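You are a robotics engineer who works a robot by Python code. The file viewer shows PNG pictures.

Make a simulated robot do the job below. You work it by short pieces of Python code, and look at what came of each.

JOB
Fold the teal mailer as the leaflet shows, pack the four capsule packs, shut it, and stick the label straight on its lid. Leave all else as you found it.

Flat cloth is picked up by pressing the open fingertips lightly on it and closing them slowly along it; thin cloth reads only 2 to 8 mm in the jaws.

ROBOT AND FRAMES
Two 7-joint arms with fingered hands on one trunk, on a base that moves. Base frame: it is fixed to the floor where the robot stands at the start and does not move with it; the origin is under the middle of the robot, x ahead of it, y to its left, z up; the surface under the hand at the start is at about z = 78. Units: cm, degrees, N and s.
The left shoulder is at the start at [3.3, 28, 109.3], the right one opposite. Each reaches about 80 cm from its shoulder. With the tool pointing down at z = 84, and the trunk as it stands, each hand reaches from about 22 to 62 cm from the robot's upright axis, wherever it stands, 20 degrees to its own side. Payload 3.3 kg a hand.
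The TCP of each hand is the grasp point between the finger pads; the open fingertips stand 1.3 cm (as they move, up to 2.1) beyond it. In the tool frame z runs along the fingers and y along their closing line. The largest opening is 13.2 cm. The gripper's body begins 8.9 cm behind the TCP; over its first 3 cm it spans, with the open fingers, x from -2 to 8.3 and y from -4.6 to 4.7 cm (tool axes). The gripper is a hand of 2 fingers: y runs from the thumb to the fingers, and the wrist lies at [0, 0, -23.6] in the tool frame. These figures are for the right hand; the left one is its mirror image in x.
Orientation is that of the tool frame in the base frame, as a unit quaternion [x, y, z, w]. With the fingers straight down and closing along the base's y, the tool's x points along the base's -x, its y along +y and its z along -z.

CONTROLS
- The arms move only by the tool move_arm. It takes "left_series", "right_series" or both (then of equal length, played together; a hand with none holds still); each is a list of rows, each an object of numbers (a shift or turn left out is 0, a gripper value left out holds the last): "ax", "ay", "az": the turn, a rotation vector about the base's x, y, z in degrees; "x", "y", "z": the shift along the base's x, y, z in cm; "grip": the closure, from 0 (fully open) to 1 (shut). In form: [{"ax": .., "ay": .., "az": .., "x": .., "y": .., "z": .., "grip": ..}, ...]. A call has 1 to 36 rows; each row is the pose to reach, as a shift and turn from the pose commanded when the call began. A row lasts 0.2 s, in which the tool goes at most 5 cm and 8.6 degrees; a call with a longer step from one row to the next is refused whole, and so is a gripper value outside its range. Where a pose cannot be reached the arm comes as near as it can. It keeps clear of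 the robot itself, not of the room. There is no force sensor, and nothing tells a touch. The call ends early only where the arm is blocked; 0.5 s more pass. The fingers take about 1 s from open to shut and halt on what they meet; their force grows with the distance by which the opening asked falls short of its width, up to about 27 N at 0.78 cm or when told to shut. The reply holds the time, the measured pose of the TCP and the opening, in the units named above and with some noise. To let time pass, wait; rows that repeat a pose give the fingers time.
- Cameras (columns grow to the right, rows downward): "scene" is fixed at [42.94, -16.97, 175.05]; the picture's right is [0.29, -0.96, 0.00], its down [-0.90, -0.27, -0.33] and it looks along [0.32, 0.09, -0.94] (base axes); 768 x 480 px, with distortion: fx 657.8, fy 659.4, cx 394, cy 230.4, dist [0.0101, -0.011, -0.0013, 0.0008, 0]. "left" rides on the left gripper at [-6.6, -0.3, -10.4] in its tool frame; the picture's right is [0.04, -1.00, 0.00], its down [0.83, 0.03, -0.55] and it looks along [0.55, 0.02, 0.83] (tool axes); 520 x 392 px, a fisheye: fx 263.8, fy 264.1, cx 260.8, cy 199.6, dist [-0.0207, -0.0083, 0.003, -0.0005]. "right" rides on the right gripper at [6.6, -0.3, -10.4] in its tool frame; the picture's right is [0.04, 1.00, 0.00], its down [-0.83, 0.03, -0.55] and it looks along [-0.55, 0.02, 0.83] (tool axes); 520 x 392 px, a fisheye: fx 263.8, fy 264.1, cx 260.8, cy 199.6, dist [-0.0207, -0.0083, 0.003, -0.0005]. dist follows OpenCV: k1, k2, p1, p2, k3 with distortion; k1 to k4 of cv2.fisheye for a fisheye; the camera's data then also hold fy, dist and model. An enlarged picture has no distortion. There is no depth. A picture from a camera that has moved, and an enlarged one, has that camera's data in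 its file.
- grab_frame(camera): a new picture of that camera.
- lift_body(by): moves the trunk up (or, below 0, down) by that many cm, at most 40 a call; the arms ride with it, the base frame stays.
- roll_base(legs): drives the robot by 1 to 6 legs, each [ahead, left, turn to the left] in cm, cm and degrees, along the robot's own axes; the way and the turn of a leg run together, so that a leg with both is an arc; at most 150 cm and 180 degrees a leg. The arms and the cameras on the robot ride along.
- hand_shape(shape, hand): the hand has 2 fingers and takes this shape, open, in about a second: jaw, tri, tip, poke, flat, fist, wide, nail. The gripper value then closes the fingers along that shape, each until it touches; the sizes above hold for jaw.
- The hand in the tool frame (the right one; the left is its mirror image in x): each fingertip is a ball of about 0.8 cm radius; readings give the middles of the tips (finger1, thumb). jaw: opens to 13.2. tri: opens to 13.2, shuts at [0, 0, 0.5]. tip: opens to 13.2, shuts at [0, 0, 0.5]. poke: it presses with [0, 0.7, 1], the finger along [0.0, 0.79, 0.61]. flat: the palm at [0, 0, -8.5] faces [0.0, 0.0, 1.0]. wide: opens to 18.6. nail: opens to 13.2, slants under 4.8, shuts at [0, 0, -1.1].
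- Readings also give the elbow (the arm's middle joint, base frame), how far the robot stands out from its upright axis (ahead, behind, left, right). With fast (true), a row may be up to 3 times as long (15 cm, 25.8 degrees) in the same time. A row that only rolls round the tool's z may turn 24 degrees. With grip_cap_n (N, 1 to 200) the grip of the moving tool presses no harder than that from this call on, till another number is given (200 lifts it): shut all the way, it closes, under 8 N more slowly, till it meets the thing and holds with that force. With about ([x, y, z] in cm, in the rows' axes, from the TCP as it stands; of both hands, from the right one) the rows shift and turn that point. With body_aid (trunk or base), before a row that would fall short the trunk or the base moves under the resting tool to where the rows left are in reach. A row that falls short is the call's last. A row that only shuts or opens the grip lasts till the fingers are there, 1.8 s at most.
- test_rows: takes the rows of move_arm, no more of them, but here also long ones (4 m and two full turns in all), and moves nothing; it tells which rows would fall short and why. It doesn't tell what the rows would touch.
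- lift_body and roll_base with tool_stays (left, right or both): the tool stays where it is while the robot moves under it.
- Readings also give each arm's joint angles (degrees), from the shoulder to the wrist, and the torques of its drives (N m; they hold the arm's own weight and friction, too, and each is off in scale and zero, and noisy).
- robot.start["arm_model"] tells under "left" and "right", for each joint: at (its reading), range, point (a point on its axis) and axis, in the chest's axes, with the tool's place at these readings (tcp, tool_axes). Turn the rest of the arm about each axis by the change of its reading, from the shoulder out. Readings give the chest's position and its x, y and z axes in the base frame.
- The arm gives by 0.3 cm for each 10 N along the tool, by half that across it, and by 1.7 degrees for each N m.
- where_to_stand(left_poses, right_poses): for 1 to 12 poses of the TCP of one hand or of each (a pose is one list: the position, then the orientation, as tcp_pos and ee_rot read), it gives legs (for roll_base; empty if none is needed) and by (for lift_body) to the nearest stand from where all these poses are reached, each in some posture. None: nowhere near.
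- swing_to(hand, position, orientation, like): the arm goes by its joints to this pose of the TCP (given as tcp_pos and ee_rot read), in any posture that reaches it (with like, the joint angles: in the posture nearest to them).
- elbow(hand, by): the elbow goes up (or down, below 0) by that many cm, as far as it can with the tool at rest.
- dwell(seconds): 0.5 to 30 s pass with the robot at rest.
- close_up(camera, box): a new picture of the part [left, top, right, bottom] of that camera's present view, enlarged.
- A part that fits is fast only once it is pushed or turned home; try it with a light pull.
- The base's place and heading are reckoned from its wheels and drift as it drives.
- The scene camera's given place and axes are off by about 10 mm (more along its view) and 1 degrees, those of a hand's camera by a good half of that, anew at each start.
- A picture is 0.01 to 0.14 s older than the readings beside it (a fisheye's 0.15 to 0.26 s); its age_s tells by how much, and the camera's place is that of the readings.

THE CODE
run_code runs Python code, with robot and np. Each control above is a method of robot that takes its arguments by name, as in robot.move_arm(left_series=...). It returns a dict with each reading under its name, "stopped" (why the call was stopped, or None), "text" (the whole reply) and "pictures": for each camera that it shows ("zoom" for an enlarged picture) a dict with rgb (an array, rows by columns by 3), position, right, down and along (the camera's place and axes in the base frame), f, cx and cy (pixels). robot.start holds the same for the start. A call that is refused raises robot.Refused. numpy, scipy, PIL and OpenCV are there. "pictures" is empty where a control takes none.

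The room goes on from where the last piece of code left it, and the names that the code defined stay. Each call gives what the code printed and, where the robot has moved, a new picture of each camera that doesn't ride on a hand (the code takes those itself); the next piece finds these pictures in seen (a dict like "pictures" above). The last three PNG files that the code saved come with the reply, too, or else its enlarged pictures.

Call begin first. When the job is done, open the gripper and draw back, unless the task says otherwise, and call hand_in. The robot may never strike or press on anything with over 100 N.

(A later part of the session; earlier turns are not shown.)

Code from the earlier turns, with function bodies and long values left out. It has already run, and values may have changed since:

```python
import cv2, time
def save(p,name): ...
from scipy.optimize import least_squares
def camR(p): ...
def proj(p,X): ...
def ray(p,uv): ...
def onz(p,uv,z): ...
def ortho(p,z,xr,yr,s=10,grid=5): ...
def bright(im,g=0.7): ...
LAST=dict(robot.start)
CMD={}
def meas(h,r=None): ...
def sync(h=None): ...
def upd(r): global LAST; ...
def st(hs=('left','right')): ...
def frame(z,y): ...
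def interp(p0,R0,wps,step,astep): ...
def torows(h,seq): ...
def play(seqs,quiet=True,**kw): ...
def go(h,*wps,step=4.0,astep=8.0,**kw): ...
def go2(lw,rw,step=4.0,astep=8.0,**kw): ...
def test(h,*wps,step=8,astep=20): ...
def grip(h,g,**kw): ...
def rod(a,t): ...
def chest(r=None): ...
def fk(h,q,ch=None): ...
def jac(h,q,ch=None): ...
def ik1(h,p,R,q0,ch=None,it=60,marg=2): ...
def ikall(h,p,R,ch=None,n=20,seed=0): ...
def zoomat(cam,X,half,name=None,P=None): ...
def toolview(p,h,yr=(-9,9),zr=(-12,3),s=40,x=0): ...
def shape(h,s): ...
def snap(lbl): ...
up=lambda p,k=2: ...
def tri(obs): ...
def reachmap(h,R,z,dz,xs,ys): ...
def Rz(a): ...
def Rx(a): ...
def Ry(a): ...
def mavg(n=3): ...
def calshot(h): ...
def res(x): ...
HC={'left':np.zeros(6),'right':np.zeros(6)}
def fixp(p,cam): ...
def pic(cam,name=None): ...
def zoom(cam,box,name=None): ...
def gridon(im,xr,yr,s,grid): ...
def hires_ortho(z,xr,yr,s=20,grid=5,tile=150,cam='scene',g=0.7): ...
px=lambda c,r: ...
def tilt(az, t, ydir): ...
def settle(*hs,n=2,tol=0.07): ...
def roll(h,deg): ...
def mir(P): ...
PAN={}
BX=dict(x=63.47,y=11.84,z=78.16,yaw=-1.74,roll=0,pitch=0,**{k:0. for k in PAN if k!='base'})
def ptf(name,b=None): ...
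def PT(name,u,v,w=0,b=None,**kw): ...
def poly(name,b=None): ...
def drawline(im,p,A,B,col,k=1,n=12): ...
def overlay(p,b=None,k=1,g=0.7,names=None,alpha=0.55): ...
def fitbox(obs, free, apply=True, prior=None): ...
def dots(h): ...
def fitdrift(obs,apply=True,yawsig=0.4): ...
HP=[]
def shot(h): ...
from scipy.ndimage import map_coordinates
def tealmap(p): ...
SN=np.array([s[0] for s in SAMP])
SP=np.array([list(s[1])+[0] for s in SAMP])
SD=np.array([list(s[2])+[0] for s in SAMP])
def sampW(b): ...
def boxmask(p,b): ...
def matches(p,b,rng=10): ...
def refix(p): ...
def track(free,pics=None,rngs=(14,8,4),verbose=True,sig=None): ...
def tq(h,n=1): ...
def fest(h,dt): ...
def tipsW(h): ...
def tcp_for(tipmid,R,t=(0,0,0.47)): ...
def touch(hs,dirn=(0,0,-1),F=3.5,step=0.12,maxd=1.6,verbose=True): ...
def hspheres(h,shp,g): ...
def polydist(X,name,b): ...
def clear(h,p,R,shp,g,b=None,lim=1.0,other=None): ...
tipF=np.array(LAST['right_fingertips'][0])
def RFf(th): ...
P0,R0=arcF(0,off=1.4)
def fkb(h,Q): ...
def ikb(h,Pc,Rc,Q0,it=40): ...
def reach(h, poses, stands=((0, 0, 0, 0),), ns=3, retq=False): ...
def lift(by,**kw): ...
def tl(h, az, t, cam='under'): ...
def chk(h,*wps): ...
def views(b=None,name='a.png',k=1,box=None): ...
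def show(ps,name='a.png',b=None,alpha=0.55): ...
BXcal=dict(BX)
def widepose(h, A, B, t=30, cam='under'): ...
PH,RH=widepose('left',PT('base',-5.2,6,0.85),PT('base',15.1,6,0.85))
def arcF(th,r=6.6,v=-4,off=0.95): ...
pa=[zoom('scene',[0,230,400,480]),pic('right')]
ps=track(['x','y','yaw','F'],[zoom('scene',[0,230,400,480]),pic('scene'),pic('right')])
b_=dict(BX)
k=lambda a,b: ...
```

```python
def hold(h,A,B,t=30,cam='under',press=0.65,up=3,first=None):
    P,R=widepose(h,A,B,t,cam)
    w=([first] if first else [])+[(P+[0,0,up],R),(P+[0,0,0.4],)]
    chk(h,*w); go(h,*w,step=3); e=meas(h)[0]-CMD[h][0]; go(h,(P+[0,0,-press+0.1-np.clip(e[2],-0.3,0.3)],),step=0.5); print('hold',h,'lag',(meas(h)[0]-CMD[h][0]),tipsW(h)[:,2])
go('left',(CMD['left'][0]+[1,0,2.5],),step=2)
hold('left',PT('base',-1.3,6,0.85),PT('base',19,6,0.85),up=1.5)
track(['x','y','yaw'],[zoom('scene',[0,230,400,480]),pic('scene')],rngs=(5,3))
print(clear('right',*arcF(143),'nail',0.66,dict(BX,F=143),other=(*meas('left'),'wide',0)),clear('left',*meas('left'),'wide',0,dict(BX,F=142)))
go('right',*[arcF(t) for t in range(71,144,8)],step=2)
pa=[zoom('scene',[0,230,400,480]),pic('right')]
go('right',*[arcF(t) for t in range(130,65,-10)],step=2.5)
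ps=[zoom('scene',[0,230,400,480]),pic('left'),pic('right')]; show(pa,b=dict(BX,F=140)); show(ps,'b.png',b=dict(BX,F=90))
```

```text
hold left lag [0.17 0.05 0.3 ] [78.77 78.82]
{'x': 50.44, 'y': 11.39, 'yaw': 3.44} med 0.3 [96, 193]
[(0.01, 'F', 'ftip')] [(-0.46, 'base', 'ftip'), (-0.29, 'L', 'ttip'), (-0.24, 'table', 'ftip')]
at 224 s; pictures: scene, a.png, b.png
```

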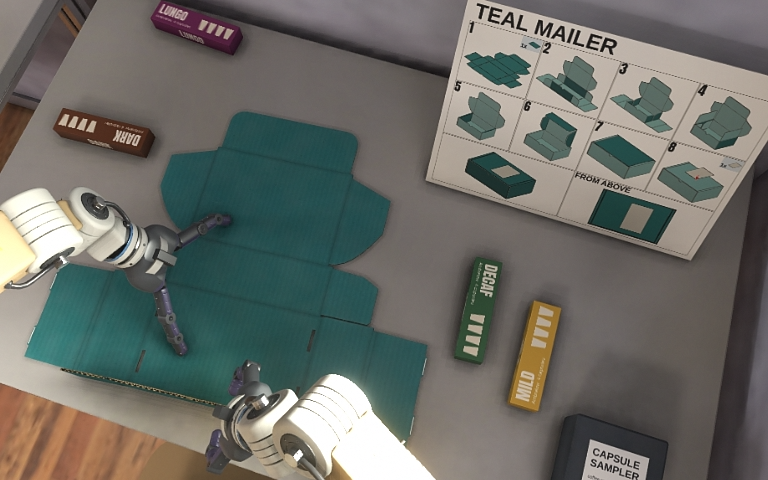

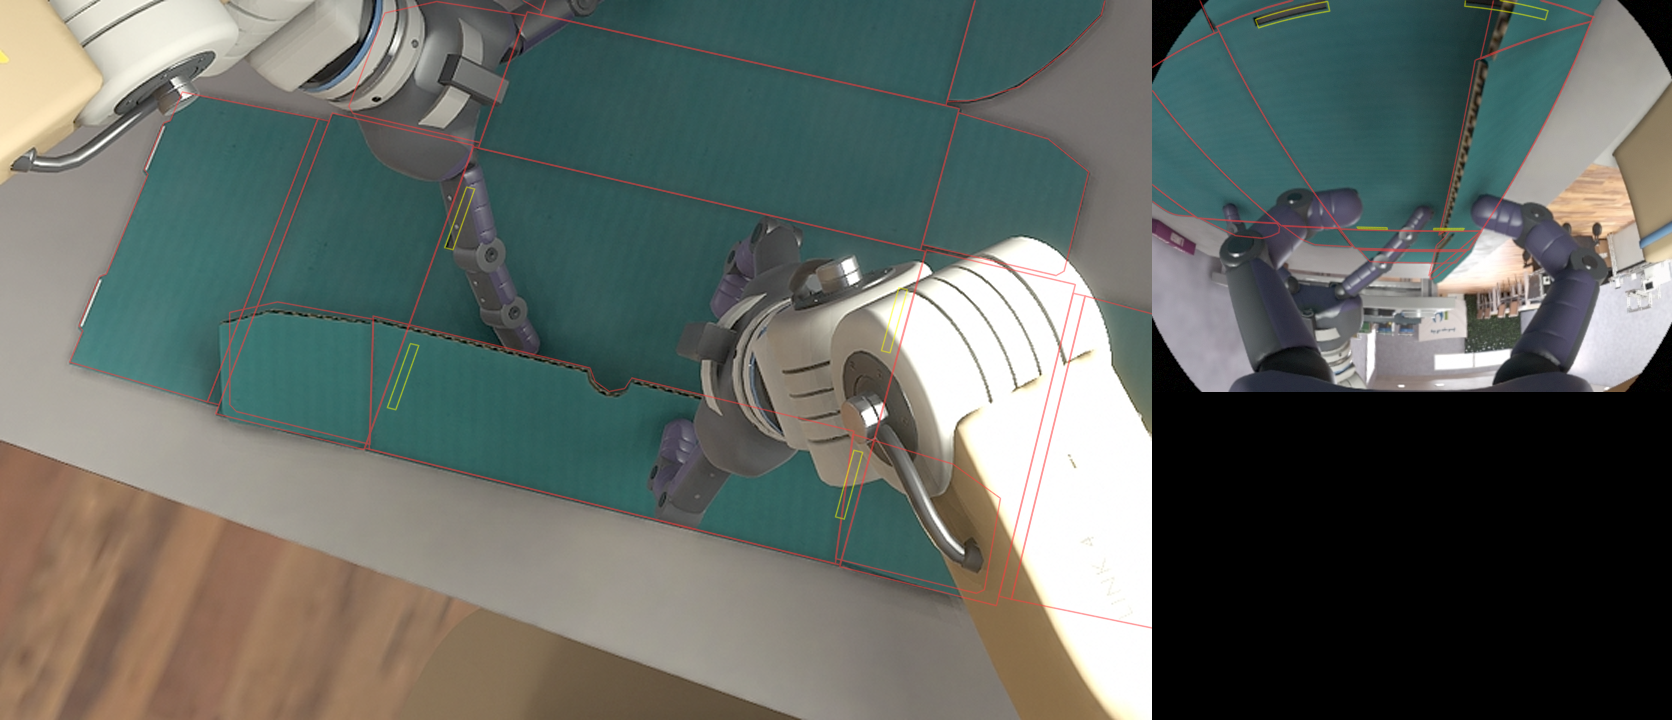

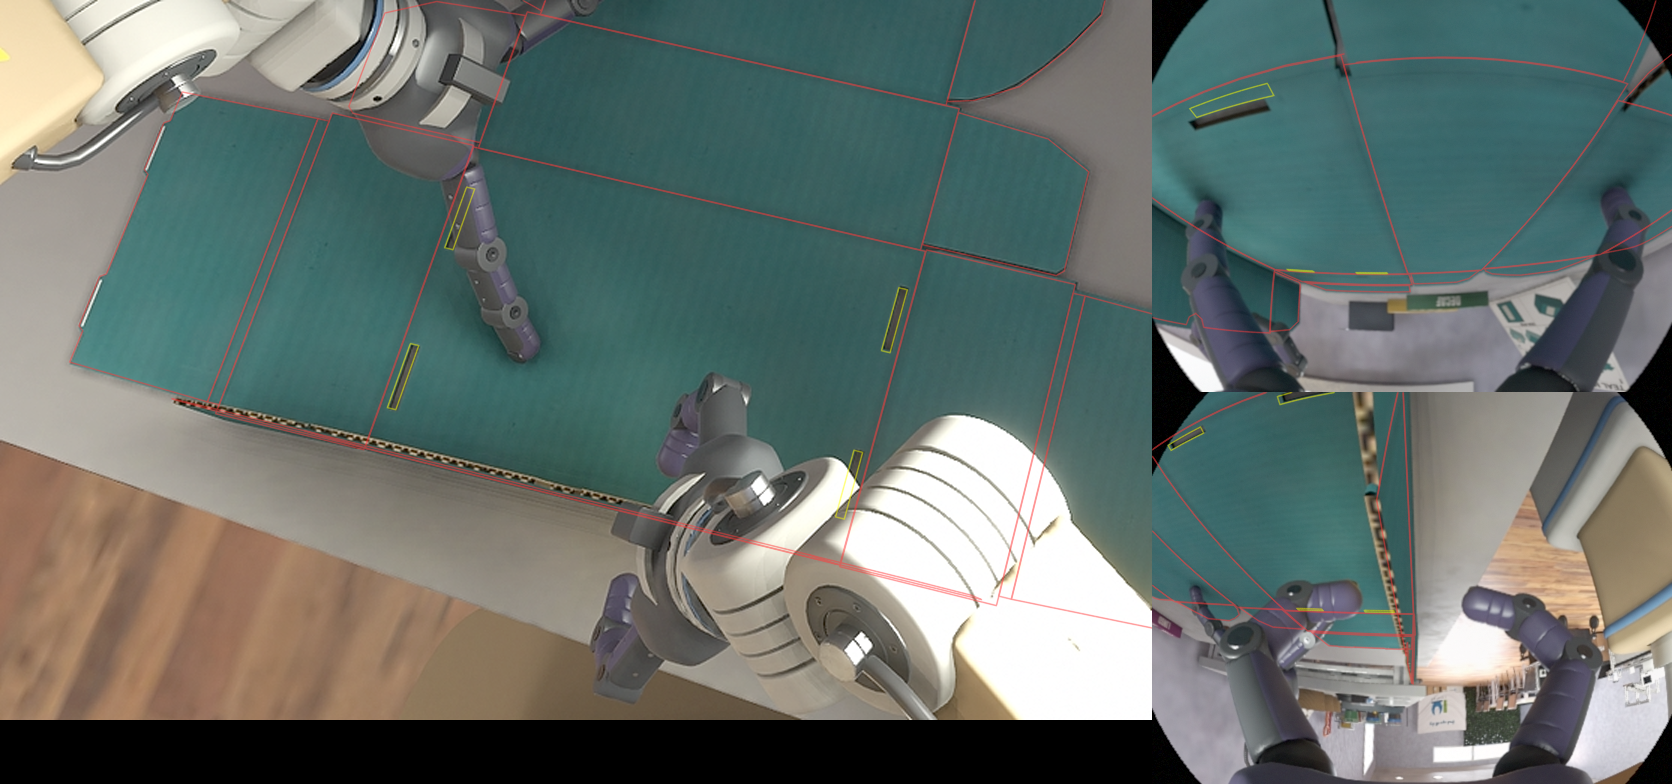

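```python
BX['F']=90.5
HP2=[(HP[-1],BXcal),(ps[1],dict(BX))]; HP=HP[:-1]
go2([(CMD['left'][0]+[0,3,12],)],[(CMD['right'][0]+[0,0,6],),(CMD['right'][0]+[3,-8,14],)],step=3)
HP2.append((pic('left'),dict(BX)))
def Rb(b=None): return Rz((b or BX)['yaw'])
def rotabout(P,R,pt,rot): return pt+rot.apply(P-pt),rot*R
def Rv(a): return Rb()*Ry(a)*Rb().inv()
# left pinch on the front wall, tilt about the far edge
RP=Rb()*tl('left',90,30); PP=tcp_for(PT('F',-13.0,3),RP); far=PT('T',38.44,0)
Ltilt=[rotabout(PP,RP,far,Rv(a)) for a in (0,10,22)]
# right hook under the right wing
for cam in ('near','far'):
    z=np.array([0.25,1,-1.]); R=Rb()*frame(z,np.array([0,1,1.])*(1 if cam=='near' else -1))
    tip=np.array([0,-2.8,0.45]) if cam=='near' else np.array([0,2.75,0.5])
    P=tcp_for(PT('WR',22.5,-14.5,0.9),R,tip); hp=PT('base',7.95,0)
    Rh=[(P+[0,-5,0],R)]+[rotabout(P,R,hp,Rv(-a)) for a in (0,30,60,85)]
    stands=[(dx,dy,dz,0) for dx in (6,10,13) for dy in (0,-5) for dz in (-8,0)]
    M,Q=reach('right',Rh,stands,retq=True); M2=reach('left',Ltilt+[widepose('left',PT('base',-5,6,.8),PT('base',5.5,6,.8))],stands)
    print(cam)
    for s_,a,b,q in zip(stands,M,M2,Q): print(s_,a.round(),q[:,6].round(),b.round())
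```

```text
near
(6, 0, -8, 0) [10. 14. 47. 35. 35.] [ 68.  67.  30.  -5. -41.] [20. 24. 34. 40.]
(6, 0, 0, 0) [-3. -3. 46. 49. 46.] [ 62.  65.  24. -19. -40.] [31. 31. 39. 42.]
(6, -5, -8, 0) [14. 10. 48. 35. 35.] [ 67.  75.  32.  -6. -47.] [15. 20. 33. 39.]
(6, -5, 0, 0) [-3. -4. 46. 50. 48.] [ 65.  68.  25. -22. -45.] [26. 26. 38. 41.]
(10, 0, -8, 0) [42. 44. 45. 27. 29.] [ 37.  40.  30. -11. -43.] [12. 15. 31. 34.]
(10, 0, 0, 0) [10. 18. 43. 41. 39.] [ 60.  58.  23. -21. -43.] [24. 22. 33. 40.]
(10, -5, -8, 0) [44. 38. 47. 27. 29.] [ 40.  43.  32. -13. -49.] [ 7. 10. 27. 30.]
(10, -5, 0, 0) [18. 10. 44. 42. 41.] [ 58.  66.  24. -24. -48.] [19. 17. 29. 38.]
(13, 0, -8, 0) [44. 46. 39. 21. 25.] [ 40.  44.  29. -15. -49.] [ 7.  8. 24. 27.]
(13, 0, 0, 0) [39. 41. 42. 36. 34.] [ 35.  38.  22. -23. -45.] [20. 16. 26. 38.]
(13, -5, -8, 0) [46. 46. 40. 22. 25.] [ 44.  47.  31. -18. -55.] [ 1.  3. 20. 24.]
(13, -5, 0, 0) [41. 36. 43. 37. 36.] [ 38.  40.  23. -20. -51.] [15. 11. 22. 36.]
far
(6, 0, -8, 0) [10. 14. 27.  7. 29.] [-112. -113. -145.  165.  143.] [20. 24. 34. 40.]
(6, 0, 0, 0) [-4. -4. 26. 14. 25.] [-118. -115. -144.  158.  147.] [31. 31. 39. 42.]
(6, -5, -8, 0) [14. 10. 29. 10. 34.] [-113. -105. -143.  162.  138.] [15. 20. 33. 39.]
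(6, -5, 0, 0) [-4. -4. 26. 17. 29.] [-115. -112. -146.  155.  143.] [26. 26. 38. 41.]
(10, 0, -8, 0) [33. 35. 26.  7. 29.] [-134. -130. -143.  165.  136.] [12. 15. 31. 34.]
(10, 0, 0, 0) [10. 18. 24. 13. 27.] [-120. -121. -148.  159.  143.] [24. 22. 33. 40.]
(10, -5, -8, 0) [35. 36. 28. 10. 29.] [-130. -127. -144.  162.  131.] [ 7. 10. 27. 30.]
(10, -5, 0, 0) [18. 10. 26. 17. 29.] [-121. -115. -146.  155.  138.] [19. 17. 29. 38.]
(13, 0, -8, 0) [34. 36. 26. 10. 25.] [-132. -129. -146.  162.  131.] [ 7.  8. 24. 27.]
(13, 0, 0, 0) [32. 33. 21. 15. 26.] [-136. -133. -151.  157.  138.] [20. 16. 26. 38.]
(13, -5, -8, 0) [36. 37. 27. 14. 25.] [-129. -126. -145.  158.  125.] [ 1.  3. 20. 24.]
(13, -5, 0, 0) [33. 34. 24. 18. 26.] [-133. -130. -148.  154.  133.] [15. 11. 22. 36.]
at 226 s; pictures: scene
```

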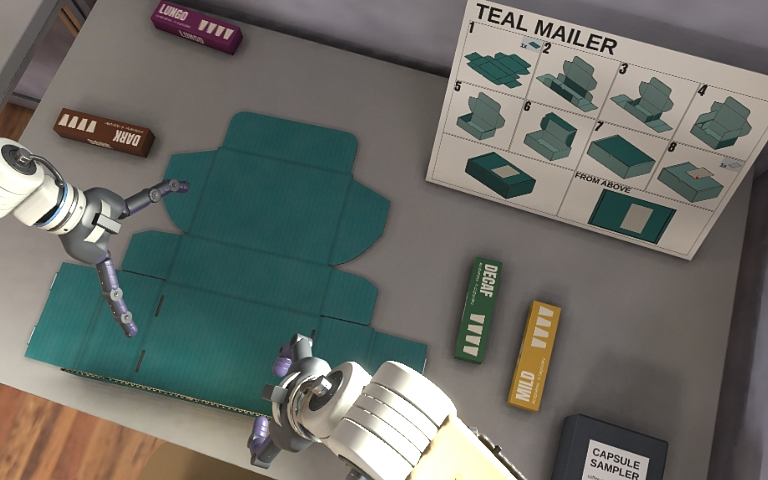

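```python
shape('left','jaw'); shape('right','jaw')
go('right',([48,-15,98],tl('right',45,25)))
track(['x','y','yaw'],[zoom('scene',[0,90,440,480])],rngs=(5,3))
HP2=[]; HP3=[]
for P_,R_ in [([58,26,88],tl('left',90,10)),([54,30,88],tl('left',40,8)),([60,34,84],tl('left',70,15)),([46,30,96],tl('left',10,5))]:
    if test('left',(P_,R_)).startswith('every'):
        go('left',(P_,R_)); upd(robot.dwell(seconds=0.5)); HP2.append(pic('left'))
go('left',([48,38,98],tl('left',45,25)))
for P_,R_ in [([52,-4,94],tl('right',45,35,'under')),([56,-8,86],tl('right',90,10))]:
    go('right',(P_,R_)); upd(robot.dwell(seconds=0.5)); HP2.append(pic('right'))
BX0=dict(BX,x=63.24,y=11.73,yaw=-1.77,F=0); ALL=[(p,BX0) for p in HP]+[(p,dict(BX)) for p in HP2]
for it in range(3):
    Ms=[matches(refix(p),b,rng=10 if it<2 else 4) for p,b in ALL]
    def f(x):
        HC['left'][:]=x[:6]; HC['right'][:]=x[6:12]; out=[]
        for (p,b),M in zip(ALL,Ms):
            W=sampW(b)[0]+x[12:15]; out.append(((proj(refix(p),W[M[:,0].astype(int)])-M[:,1:3])*M[:,3:5]).sum(1))
        return np.r_[np.concatenate(out),x[:12]/0.3]
    s=least_squares(f,np.r_[HC['left'],HC['right'],0,0,0],loss='cauchy',f_scale=1.5,x_scale=0.1); f(s.x); print(s.x,np.median(np.abs(s.fun)),[len(M) for M in Ms])
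ims=[overlay(refix(p)) for p in HP2]; ims+=[ims[0]*0]*(6-len(ims))
save(np.vstack([np.hstack(ims[0:3]),np.hstack(ims[3:6])]),'a.png')
```

```text
{'x': 50.9, 'y': 11.4, 'yaw': 3.66} med 1.63 [364]
[ 0.58  0.12  0.75 -0.03 -0.09 -0.11 -0.13 -0.16 -0.54  0.1   0.55 -0.25 -0.14 -0.18  0.1 ] 0.4583363143116573 [206, 145, 238, 239, 200, 142, 234, 231, 199, 205, 161, 313, 297, 198]
[ 0.58  0.12  0.75 -0.03 -0.07 -0.11 -0.13 -0.14 -0.55  0.12  0.56 -0.25 -0.14 -0.17  0.09] 0.46628585265320427 [207, 146, 238, 239, 203, 143, 228, 237, 200, 208, 169, 308, 290, 211]
[ 0.56  0.15  0.8  -0.01 -0.02 -0.13 -0.13 -0.18 -0.54  0.12  0.56 -0.24 -0.15 -0.18  0.06] 0.41465584585811344 [206, 144, 238, 236, 201, 145, 223, 236, 197, 206, 163, 308, 284, 206]
at 245 s; pictures: scene, a.png
```

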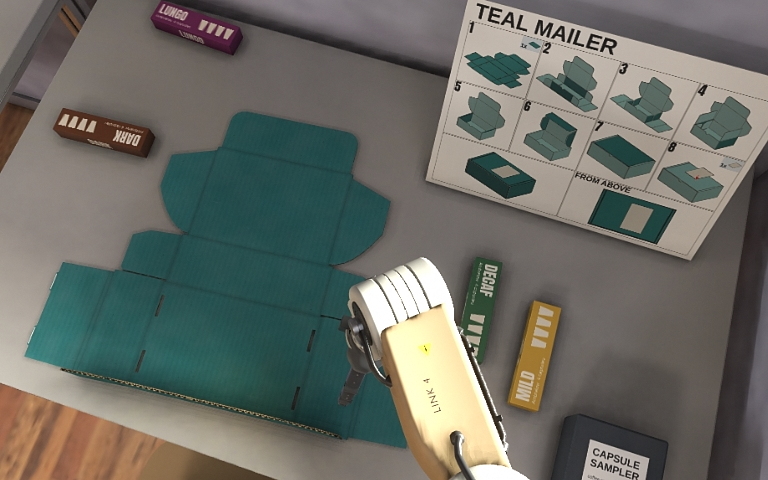

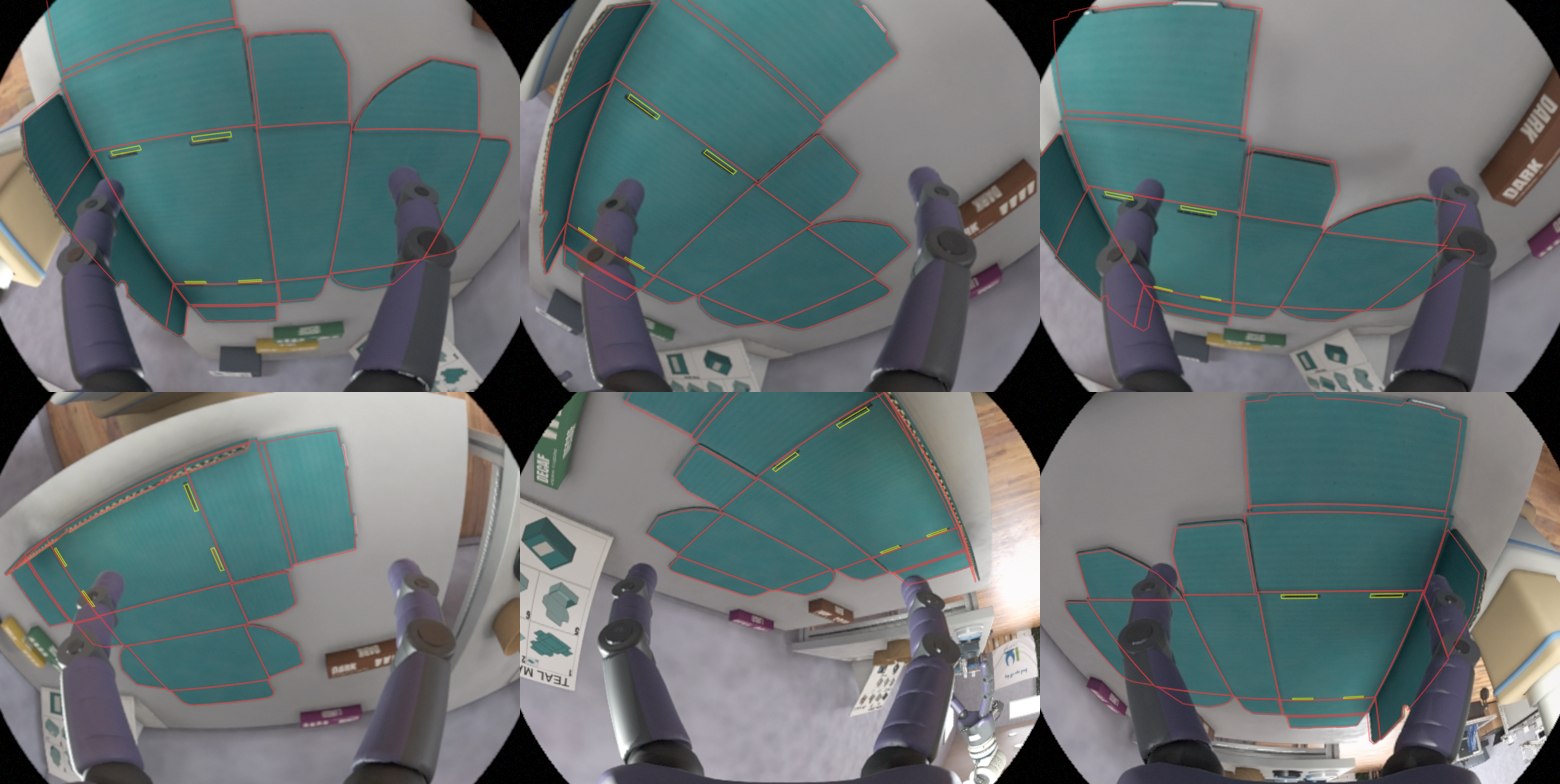

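```python
go('right',([44,-22,98],tl('right',45,25)))
z_=zoom('scene',[0,90,440,480]); z2=zoom('scene',[0,230,400,480]); s_=pic('scene')
for P_ in ([z_],[z2],[s_]):
    BX.update(x=50.44,y=11.39,yaw=3.44); track(['x','y','yaw'],P_,rngs=(5,3))
print({k:z_[k] for k in ('f','cx','cy','position','along')},z_['rgb'].shape)
BX.update(x=50.44,y=11.39,yaw=3.44)
save(overlay(z_,k=1.5),'a.png'); save(overlay(z2,k=1.5),'b.png')
```

```text
{'x': 50.85, 'y': 11.39, 'yaw': 3.7} med 1.77 [380]
{'x': 50.39, 'y': 11.35, 'yaw': 3.68} med 0.8 [251]
{'x': 50.94, 'y': 11.43, 'yaw': 3.63} med 1.38 [374]
{'f': 811.4, 'cx': 493.6, 'cy': 172.4, 'position': array([ 42.86, -17.16, 174.2 ]), 'along': array([ 0.32,  0.1 , -0.94])} (480, 768, 3)
at 247 s; pictures: scene, a.png, b.png
```

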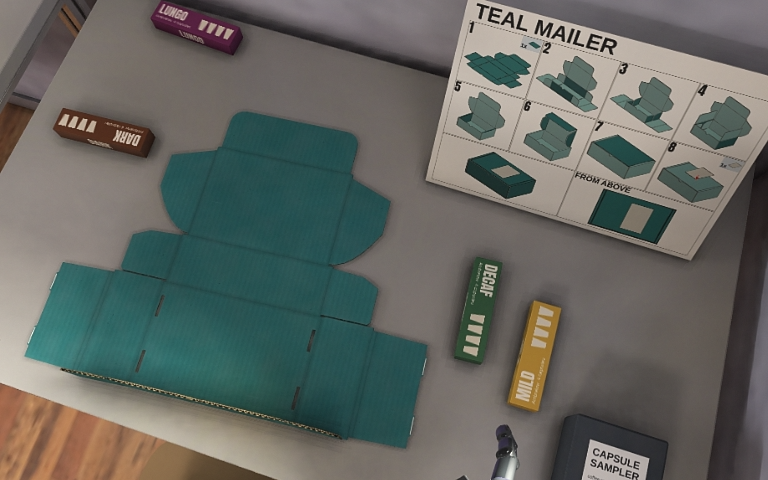

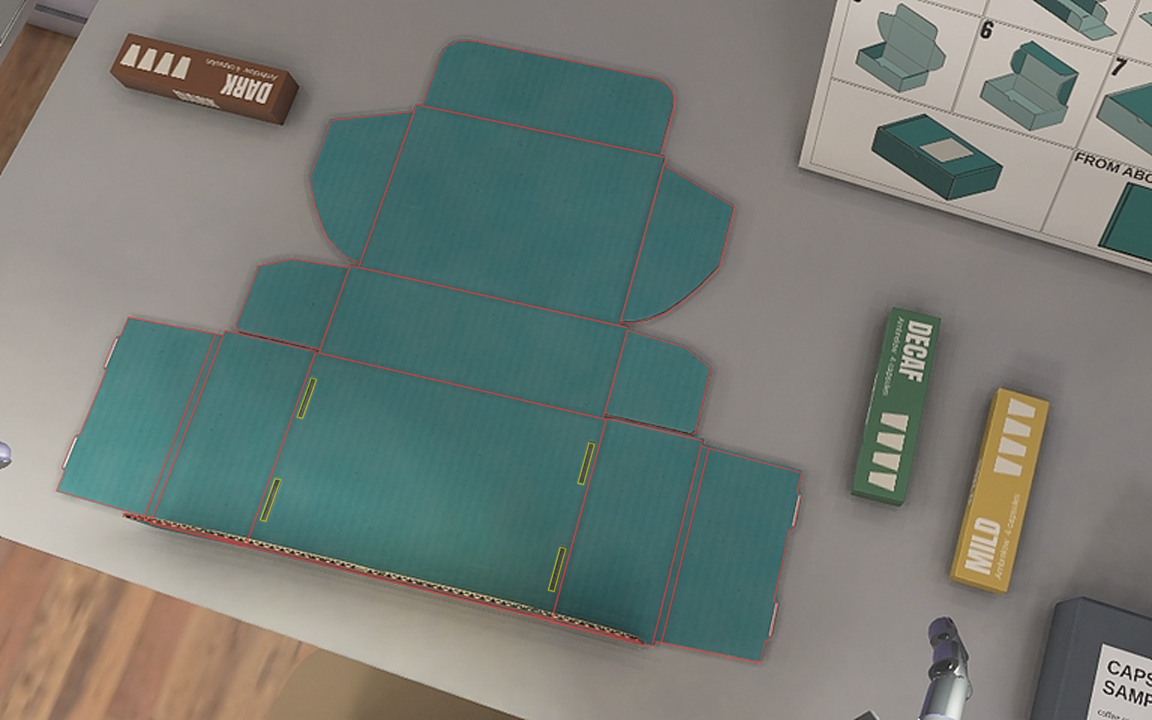

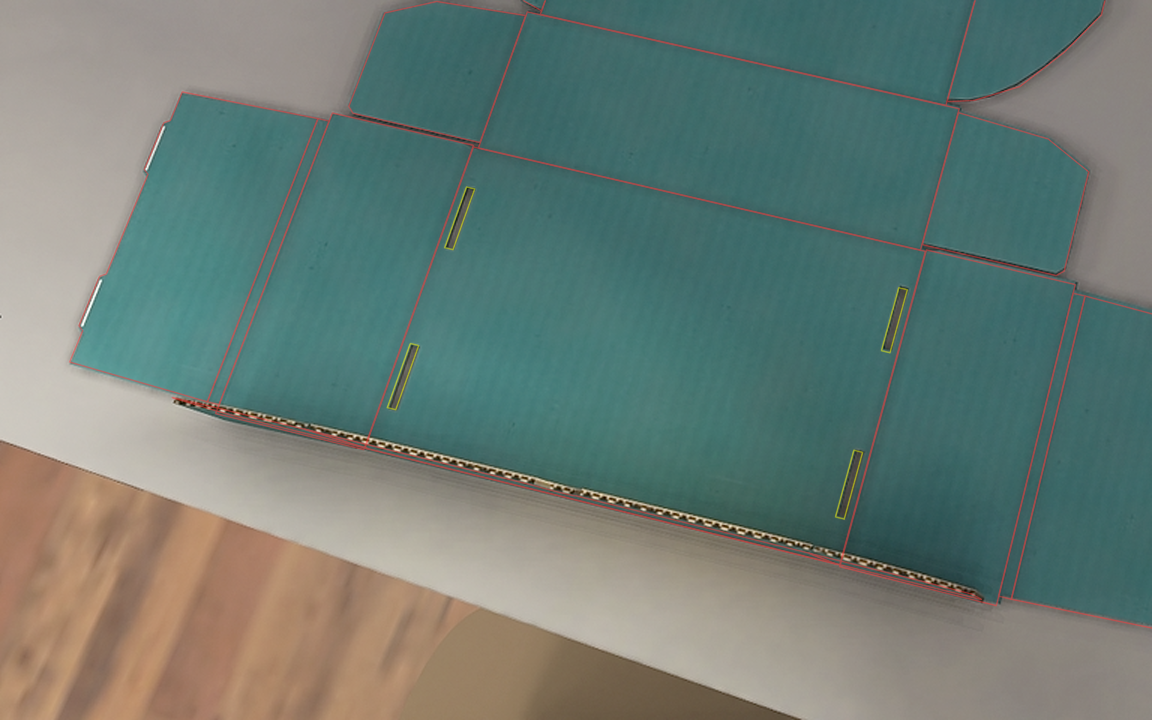

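```python
def tanmap(p):
    if 'tan' not in p:
        a=p['rgb'].astype(np.float32); t=np.clip((np.minimum(a[...,0],a[...,1]+20)-a[...,2])/(a[...,0]+a[...,2]+30)-0.02,0,1)*(a[...,1]>0.72*a[...,0])
        p['tan']=cv2.GaussianBlur(t,(0,0),1.6)
    return p['tan']
# outward normals of the sample edges, and which edges are cut (not creases)
SO=np.zeros_like(SP); SCUT=np.zeros(len(SP),bool); _flat=dict(BX,x=0,y=0,z=0,yaw=0,roll=0,pitch=0,**{k:0 for k in PAN if k!='base'})
for i in range(len(SP)):
    n_=np.array([SD[i,1],-SD[i,0],0])
    if polydist((SP[i]+0.1*n_)[None],SN[i],_flat)[0]<1e-6: n_=-n_
    SO[i]=n_; SCUT[i]=all(polydist((SP[i]+0.12*n_)[None],m,_flat)[0]>0.02 for m in PAN if m==PAN[SN[i]][0] or PAN[m][0]==SN[i])
def visible(p,W,b):
    vis=np.ones(len(W),bool); c=p['position']
    for n in PAN:
        R,t=ptf(n,b); Lc=(c-t)@R; L=(W-t)@R; den=Lc[2]-L[:,2]; s=-L[:,2]/np.where(np.abs(den)<1e-9,1e-9,den); X=W+(c-W)*s[:,None]
        m=(s>0)&(s<1)&(np.linalg.norm(X-W,axis=1)>0.8)&(SN!=n)
        if m.any(): vis[np.where(m)[0][polydist(X[m],n,b)<1e-3]]=False
    return vis
_matches0=matches
def matches(p,b,rng=10,use=None):
    W,Dd=sampW(b); O=np.zeros_like(W)
    for n in PAN: m=SN==n; O[m]=SO[m]@ptf(n,b)[0].T
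    v=p['position']-W; dist=np.linalg.norm(v,axis=1); face=(O*v).sum(1)/dist; wpx=0.28*face*p['f']/dist
    M=_matches0(p,b,rng); i=M[:,0].astype(int); M=M[~(SCUT[i]&(wpx[i]>1.2))]
    uv=proj(p,W); t=proj(p,W+0.05*Dd)-uv; t/=np.linalg.norm(t,axis=1,keepdims=True)+1e-9; nr=np.c_[-t[:,1],t[:,0]]; H_,W_=p['rgb'].shape[:2]
    ok=SCUT&(wpx>1.2)&(face>0.3)&(uv[:,0]>6)&(uv[:,0]<W_-7)&(uv[:,1]>6)&(uv[:,1]<H_-7)&((W-p['position'])@np.array(p['along'])>1)&visible(p,W,b)
    T=tanmap(p); TL=tealmap(p); out=[]; ss=np.arange(-rng-2,rng+2.01,0.5)
    for i in np.where(ok)[0]:
        w=max(4,wpx[i]*0.5+4); f=lambda A,s: map_coordinates(A,[uv[i,1]+s*nr[i,1],uv[i,0]+s*nr[i,0]],order=1,mode='nearest')
        a=(f(T,ss)-np.maximum(f(T,ss-w),f(T,ss+w)))*(np.maximum(f(TL,ss-w),f(TL,ss+w))>0.12)*(1-0.3*np.abs(ss)/rng); k=a.argmax()
        if a[k]>0.015 and 0<k<len(ss)-1: out.append((i,*(uv[i]+ss[k]*nr[i]),*nr[i]))
    M=np.vstack([M,np.array(out).reshape(-1,5)])
    if use is not None: M=M[np.isin(SN[M[:,0].astype(int)],use)]
    return M
def track(free,pics=None,rngs=(14,8,4),verbose=True,sig=None,use=None):
    pics=pics or [pic('scene'),pic('left'),pic('right')]
    x00=np.array([BX[k] for k in free],float); sg=np.array([(sig or {}).get(k,3.0 if k in('x','y','z','yaw','roll','pitch') else 30.) for k in free])
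    for rg in rngs:
        Ms=[matches(p,BX,rng=rg,use=use) for p in pics]
        def f(x):
            W,_=sampW(dict(BX,**dict(zip(free,x))))
            return np.concatenate([((proj(p,W[M[:,0].astype(int)])-M[:,1:3])*M[:,3:5]).sum(1)*(1 if p['cam']=='scene' else 0.5) for p,M in zip(pics,Ms) if len(M)]+[(x-x00)/sg])
        s=least_squares(f,[BX[k] for k in free],loss='cauchy',f_scale=max(1.0,rg/5),max_nfev=25); BX.update({k:float(v) for k,v in zip(free,s.x)})
    if verbose: print({k:round(BX[k],2) for k in free},'med',round(float(np.median(np.abs(s.fun))),2),[len(M) for M in Ms])
    return pics
track(['x','y','yaw','F'],[z_,z2],rngs=(8,4))
ALL=[(p,BX0) for p in HP]+[(p,dict(BX)) for p in HP2]
for it in range(3):
    Ms=[matches(refix(p),b,rng=10 if it<2 else 4,use=[k for k in PAN if k not in('F','EFL','EFR')]) for p,b in ALL]
    def f(x):
        HC['left'][:]=x[:6]; HC['right'][:]=x[6:12]; out=[]
        for (p,b),M in zip(ALL,Ms):
            W=sampW(b)[0]+x[12:15]; out.append(((proj(refix(p),W[M[:,0].astype(int)])-M[:,1:3])*M[:,3:5]).sum(1))
        return np.r_[np.concatenate(out),x[:12]/0.3]
    s=least_squares(f,np.r_[HC['left'],HC['right'],0,0,0],loss='cauchy',f_scale=1.5,x_scale=0.1); f(s.x); print(s.x,np.median(np.abs(s.fun)),[len(M) for M in Ms])
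ims=[overlay(refix(p)) for p in HP2]
save(np.vstack([np.hstack(ims[0:3]),np.hstack(ims[3:6])]),'a.png')
```

```text
{'x': 50.47, 'y': 11.35, 'yaw': 3.69, 'F': 91.99} med 0.6 [379, 251]
[ 0.42  0.03  0.78 -0.05 -0.02 -0.11 -0.05 -0.13 -0.42  0.04  0.47 -0.24  0.03 -0.1   0.1 ] 0.3422085003588172 [178, 88, 181, 189, 140, 119, 174, 159, 143, 145, 135, 229, 210, 156]
[ 0.41  0.03  0.78 -0.04 -0.02 -0.12 -0.04 -0.13 -0.41  0.03  0.47 -0.24  0.02 -0.09  0.1 ] 0.35539392795035085 [177, 90, 180, 192, 141, 121, 173, 164, 144, 145, 136, 230, 208, 153]
[ 0.41  0.03  0.78 -0.04 -0.01 -0.13 -0.04 -0.14 -0.4   0.02  0.47 -0.25  0.02 -0.08  0.09] 0.3180962105457663 [177, 87, 181, 190, 139, 121, 168, 166, 142, 145, 133, 230, 205, 151]
at 247 s; pictures: a.png
```

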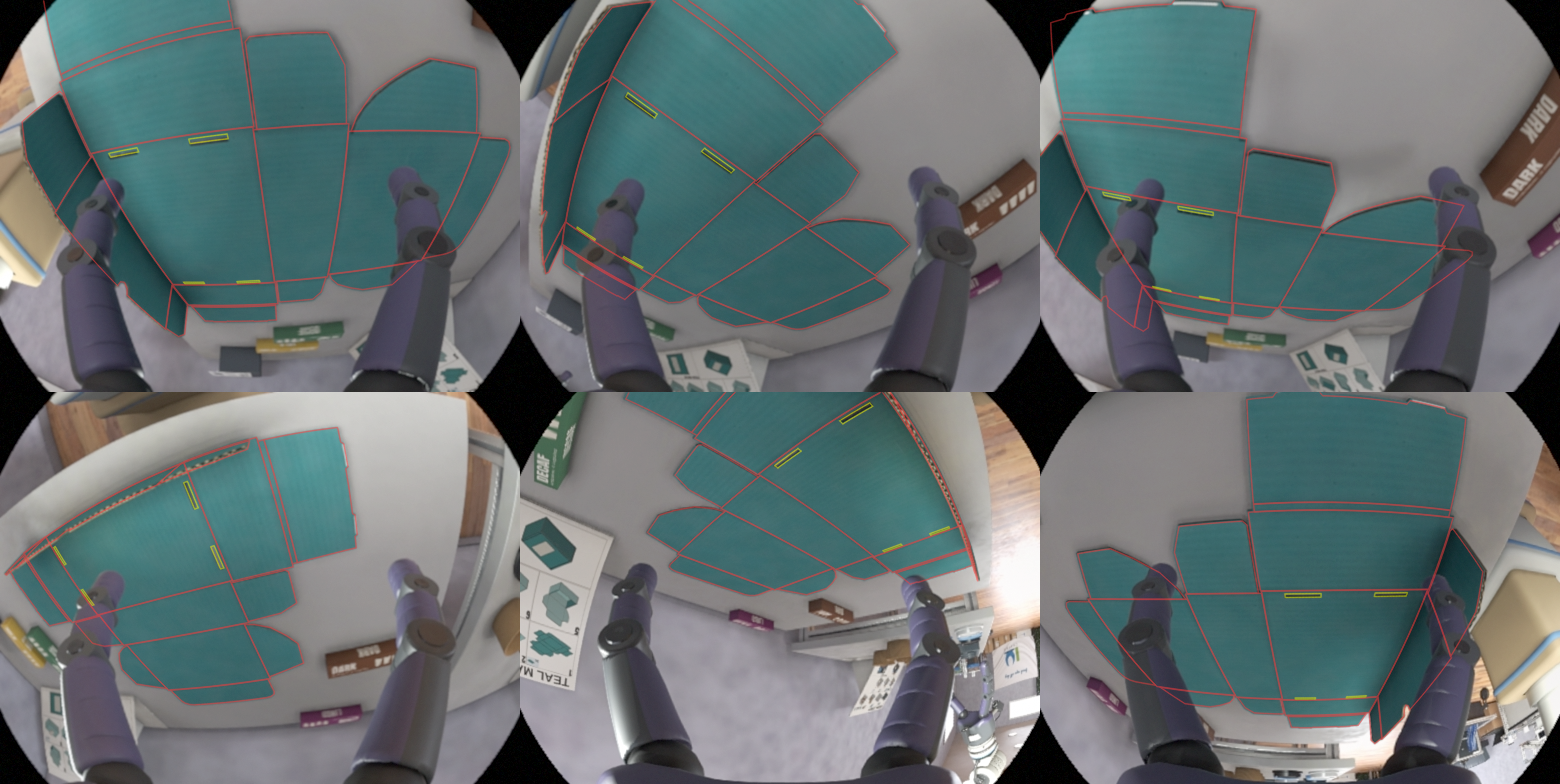

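```python
def drive(legs,**kw):
    r=upd(robot.roll_base(legs=legs,**kw)); print('drive',r['stopped'],r['robot x, y, heading']); upd(robot.dwell(seconds=0.5)); sync()
drive([[10,0,0]]); lift(-2)
wl=([66,28,93],tl('left',35,55),0); wr=([66,-8,93],tl('right',30,55),0)
chk('left',wl); chk('right',wr); go2([wl],[wr])
o1,i1=dots('left'); o2,i2=dots('right'); save(np.vstack([i1,i2]),'a.png'); fitdrift(o1+o2)
ps=track(['x','y','yaw','F'],[zoom('scene',[0,90,440,480])],rngs=(6,4)); show(ps+[pic('left'),pic('right')],'b.png')
```

```text
drive None [19.84, 11.69, 0.0]
lift None [20.54, 11.7, 124.76] [0.9999, 0.0008, -0.0165]
drift change [-0.09 -0.01  0.09] res [0.03 0.05 0.04 0.06 0.03 0.03]
{'x': 50.45, 'y': 11.34, 'yaw': 3.79, 'F': 91.79} med 0.46 [344]
at 255 s; pictures: scene, a.png, b.png
```

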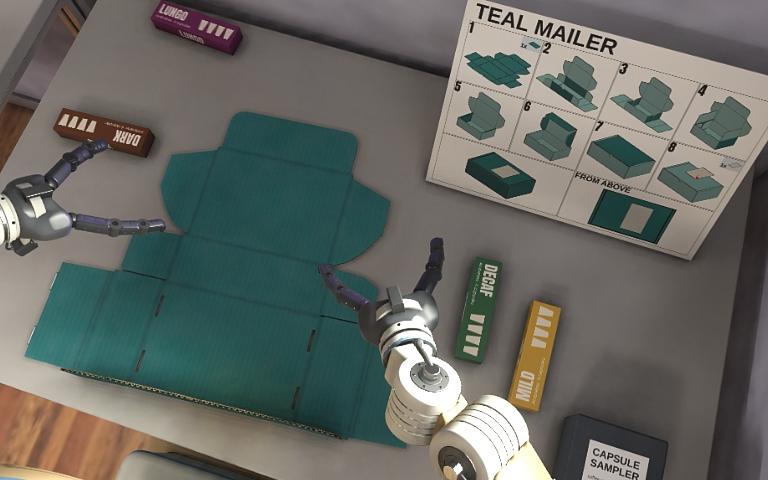

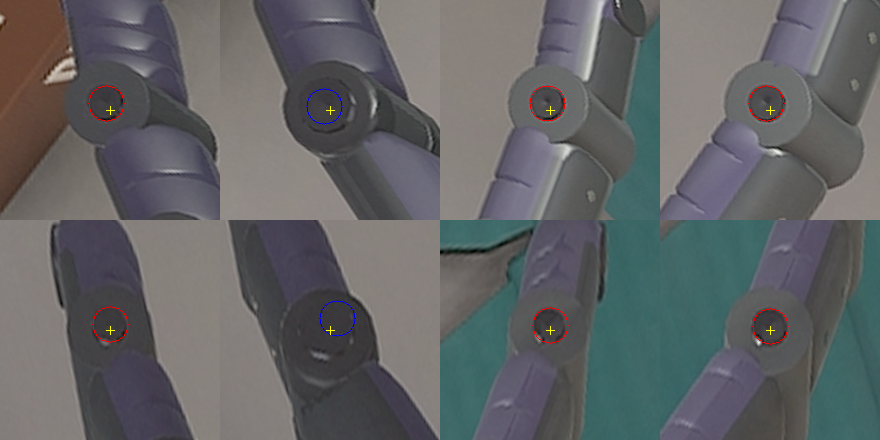

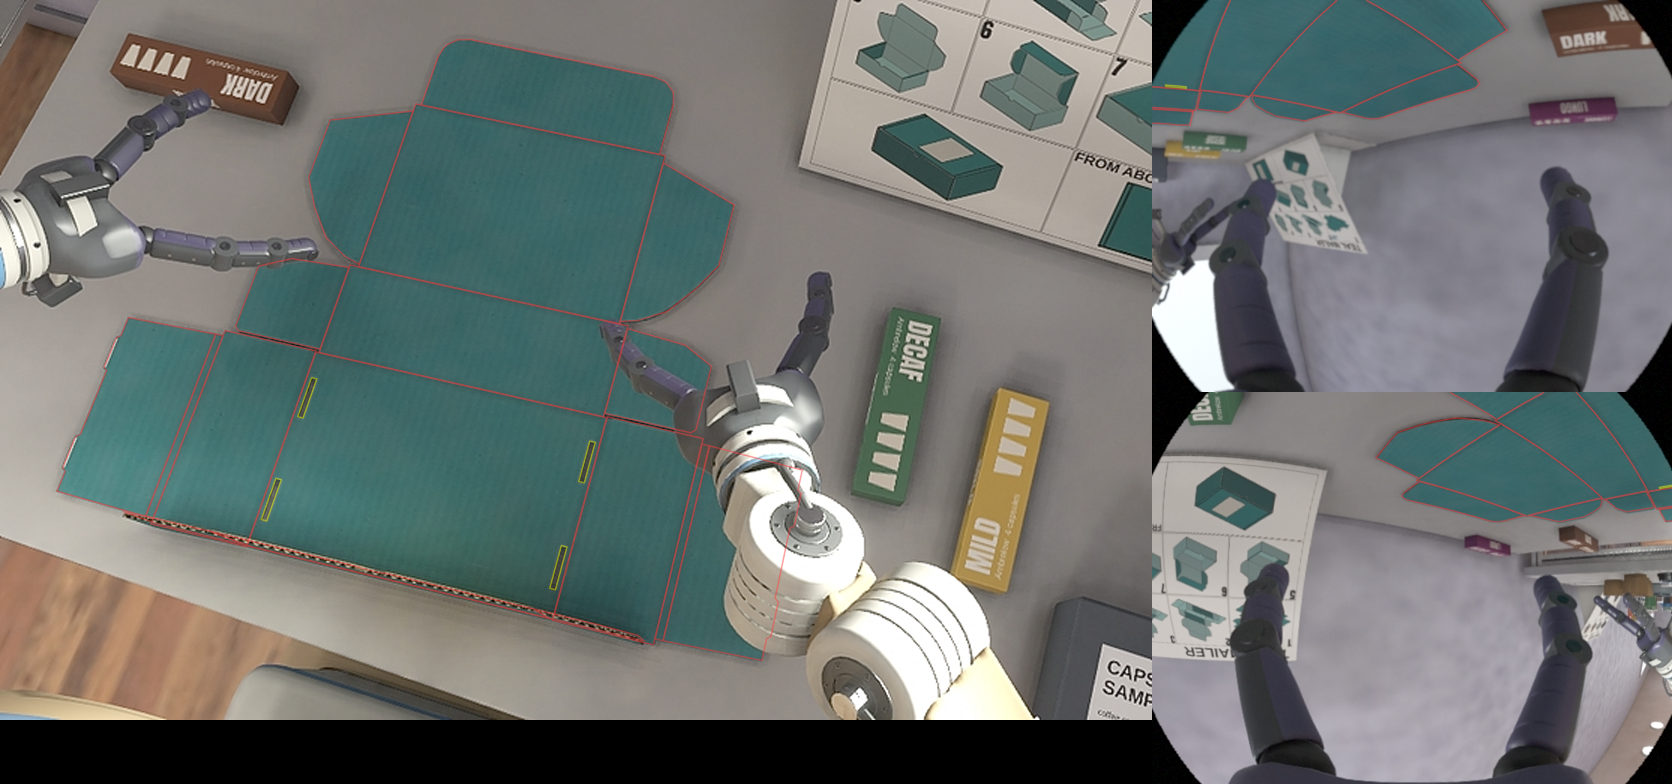

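```python
RP=Rb()*tl('left',90,30); PP=tcp_for(PT('F',-13.0,2),RP)
RK=Rb()*frame([0.2,1,-1.0],[0,1,1.]); tipK=np.array([0,-3.45,0.45])
PK0=tcp_for(PT('WR',22.5,-21,1.2),RK,tipK); PK1=tcp_for(PT('WR',22.5,-14.3,1.2),RK,tipK)
print(clear('left',PP,RP,'jaw',0.75),clear('left',PP,RP,'jaw',1),clear('right',PK0,RK,'jaw',0.6))
wl=[(PP+[0,2,9],RP,0.72)]; wr=[(PK0+[0,0,8],RK,0.6),(PK0,)]
chk('left',*wl,(PP,)); chk('right',*wr,(PK1,))
go2(wl,wr,step=3); settle('left','right'); go('left',(PP,),step=2); settle('left',n=1)
print(tipsW('left'),tipsW('right')); views(box=[0,90,440,480]);
```

```text
[] [(-0.35, 'F', 'ftip')] [(0.46, 'table', 'ttip')]
[[40.04 12.33 83.2 ]
 [45.53 12.7  83.09]] [[73.99 -3.27 84.1 ]
 [74.22 -8.2  79.24]]
at 264 s; pictures: scene, a.png
```

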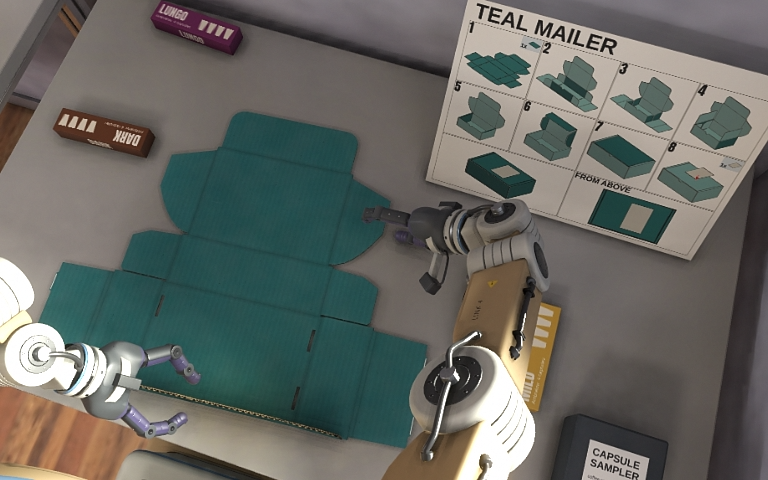

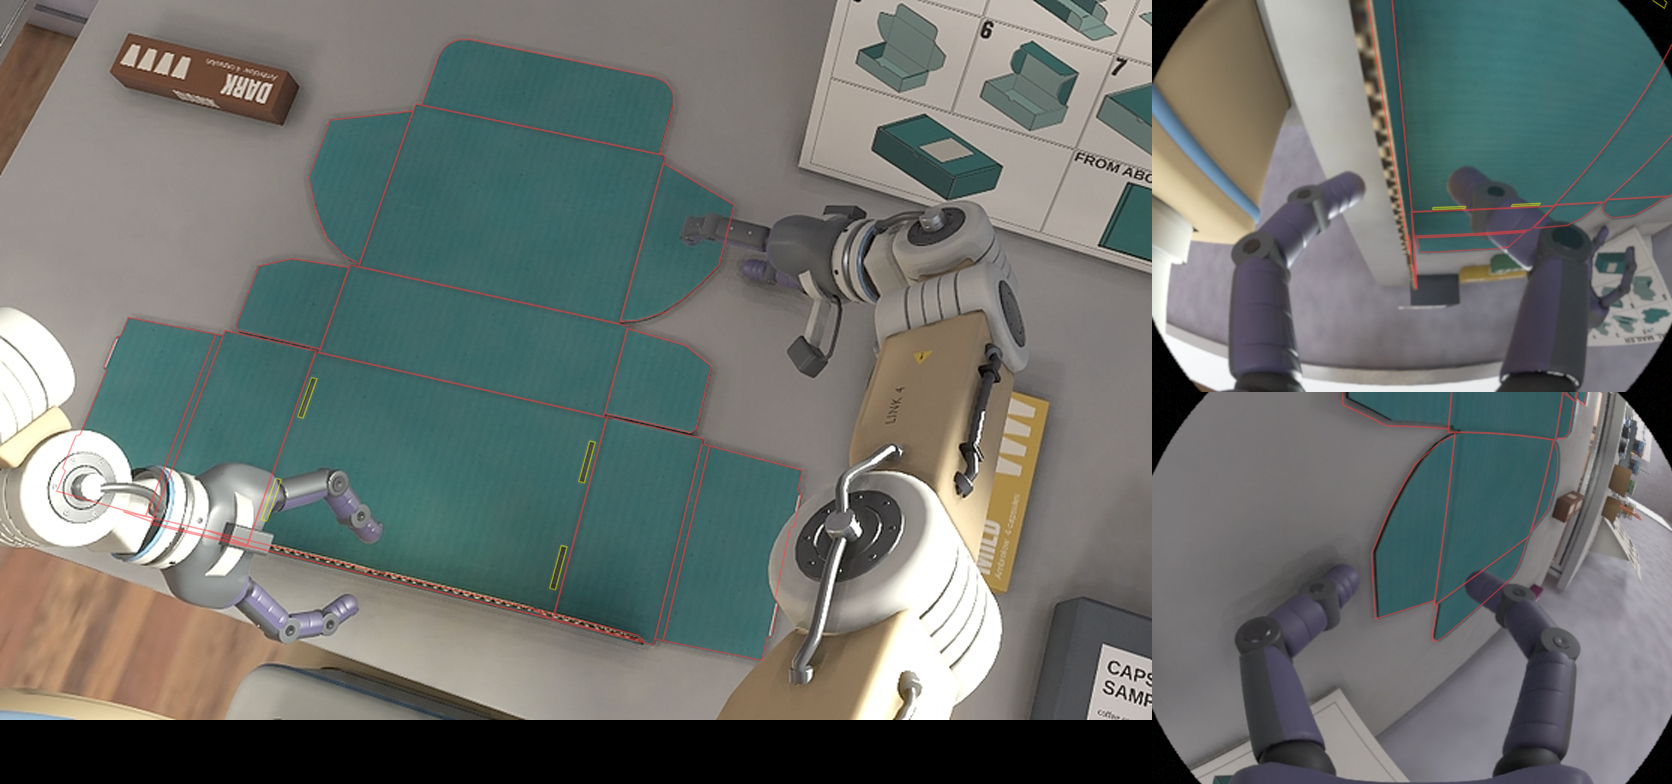

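```python
grip('left',1,grip_cap_n=14); print(LAST['left_opening'],LAST['left_fingertips'])
far=PT('T',38.44,0); BXflat=dict(BX)
def Lt(a): return rotabout(PP,RP,far,Rv(a))
chk('left',*[Lt(a) for a in (8,16,22)])
go('left',*[Lt(a) for a in np.arange(1,16.1,1.5)],step=1.5); print(LAST['left_opening'])
c=rotabout(PT('base',0,0),RP,far,Rv(16))[0]; BX.update(x=c[0],y=c[1],z=c[2]-0.5,pitch=18,B=4,L=3)
ps=track(['x','y','z','yaw','pitch','roll','B','L','SL','SR'],[zoom('scene',[0,90,440,480]),pic('left'),pic('right')]); show(ps)
print(PT('WR',22.5,-18))
```

```text
0.02 [[-0.01, 0.8, 0.49], [0.05, -0.66, 0.4]]
0.01
{'x': 52.02, 'y': 11.51, 'z': 88.95, 'yaw': 3.62, 'pitch': 14.1, 'roll': 0.03, 'B': -8.41, 'L': 7.93, 'SL': -3.67, 'SR': 0.8} med 0.27 [278, 66, 128]
[74.56 -5.09 82.32]
at 268 s; pictures: scene, a.png
```

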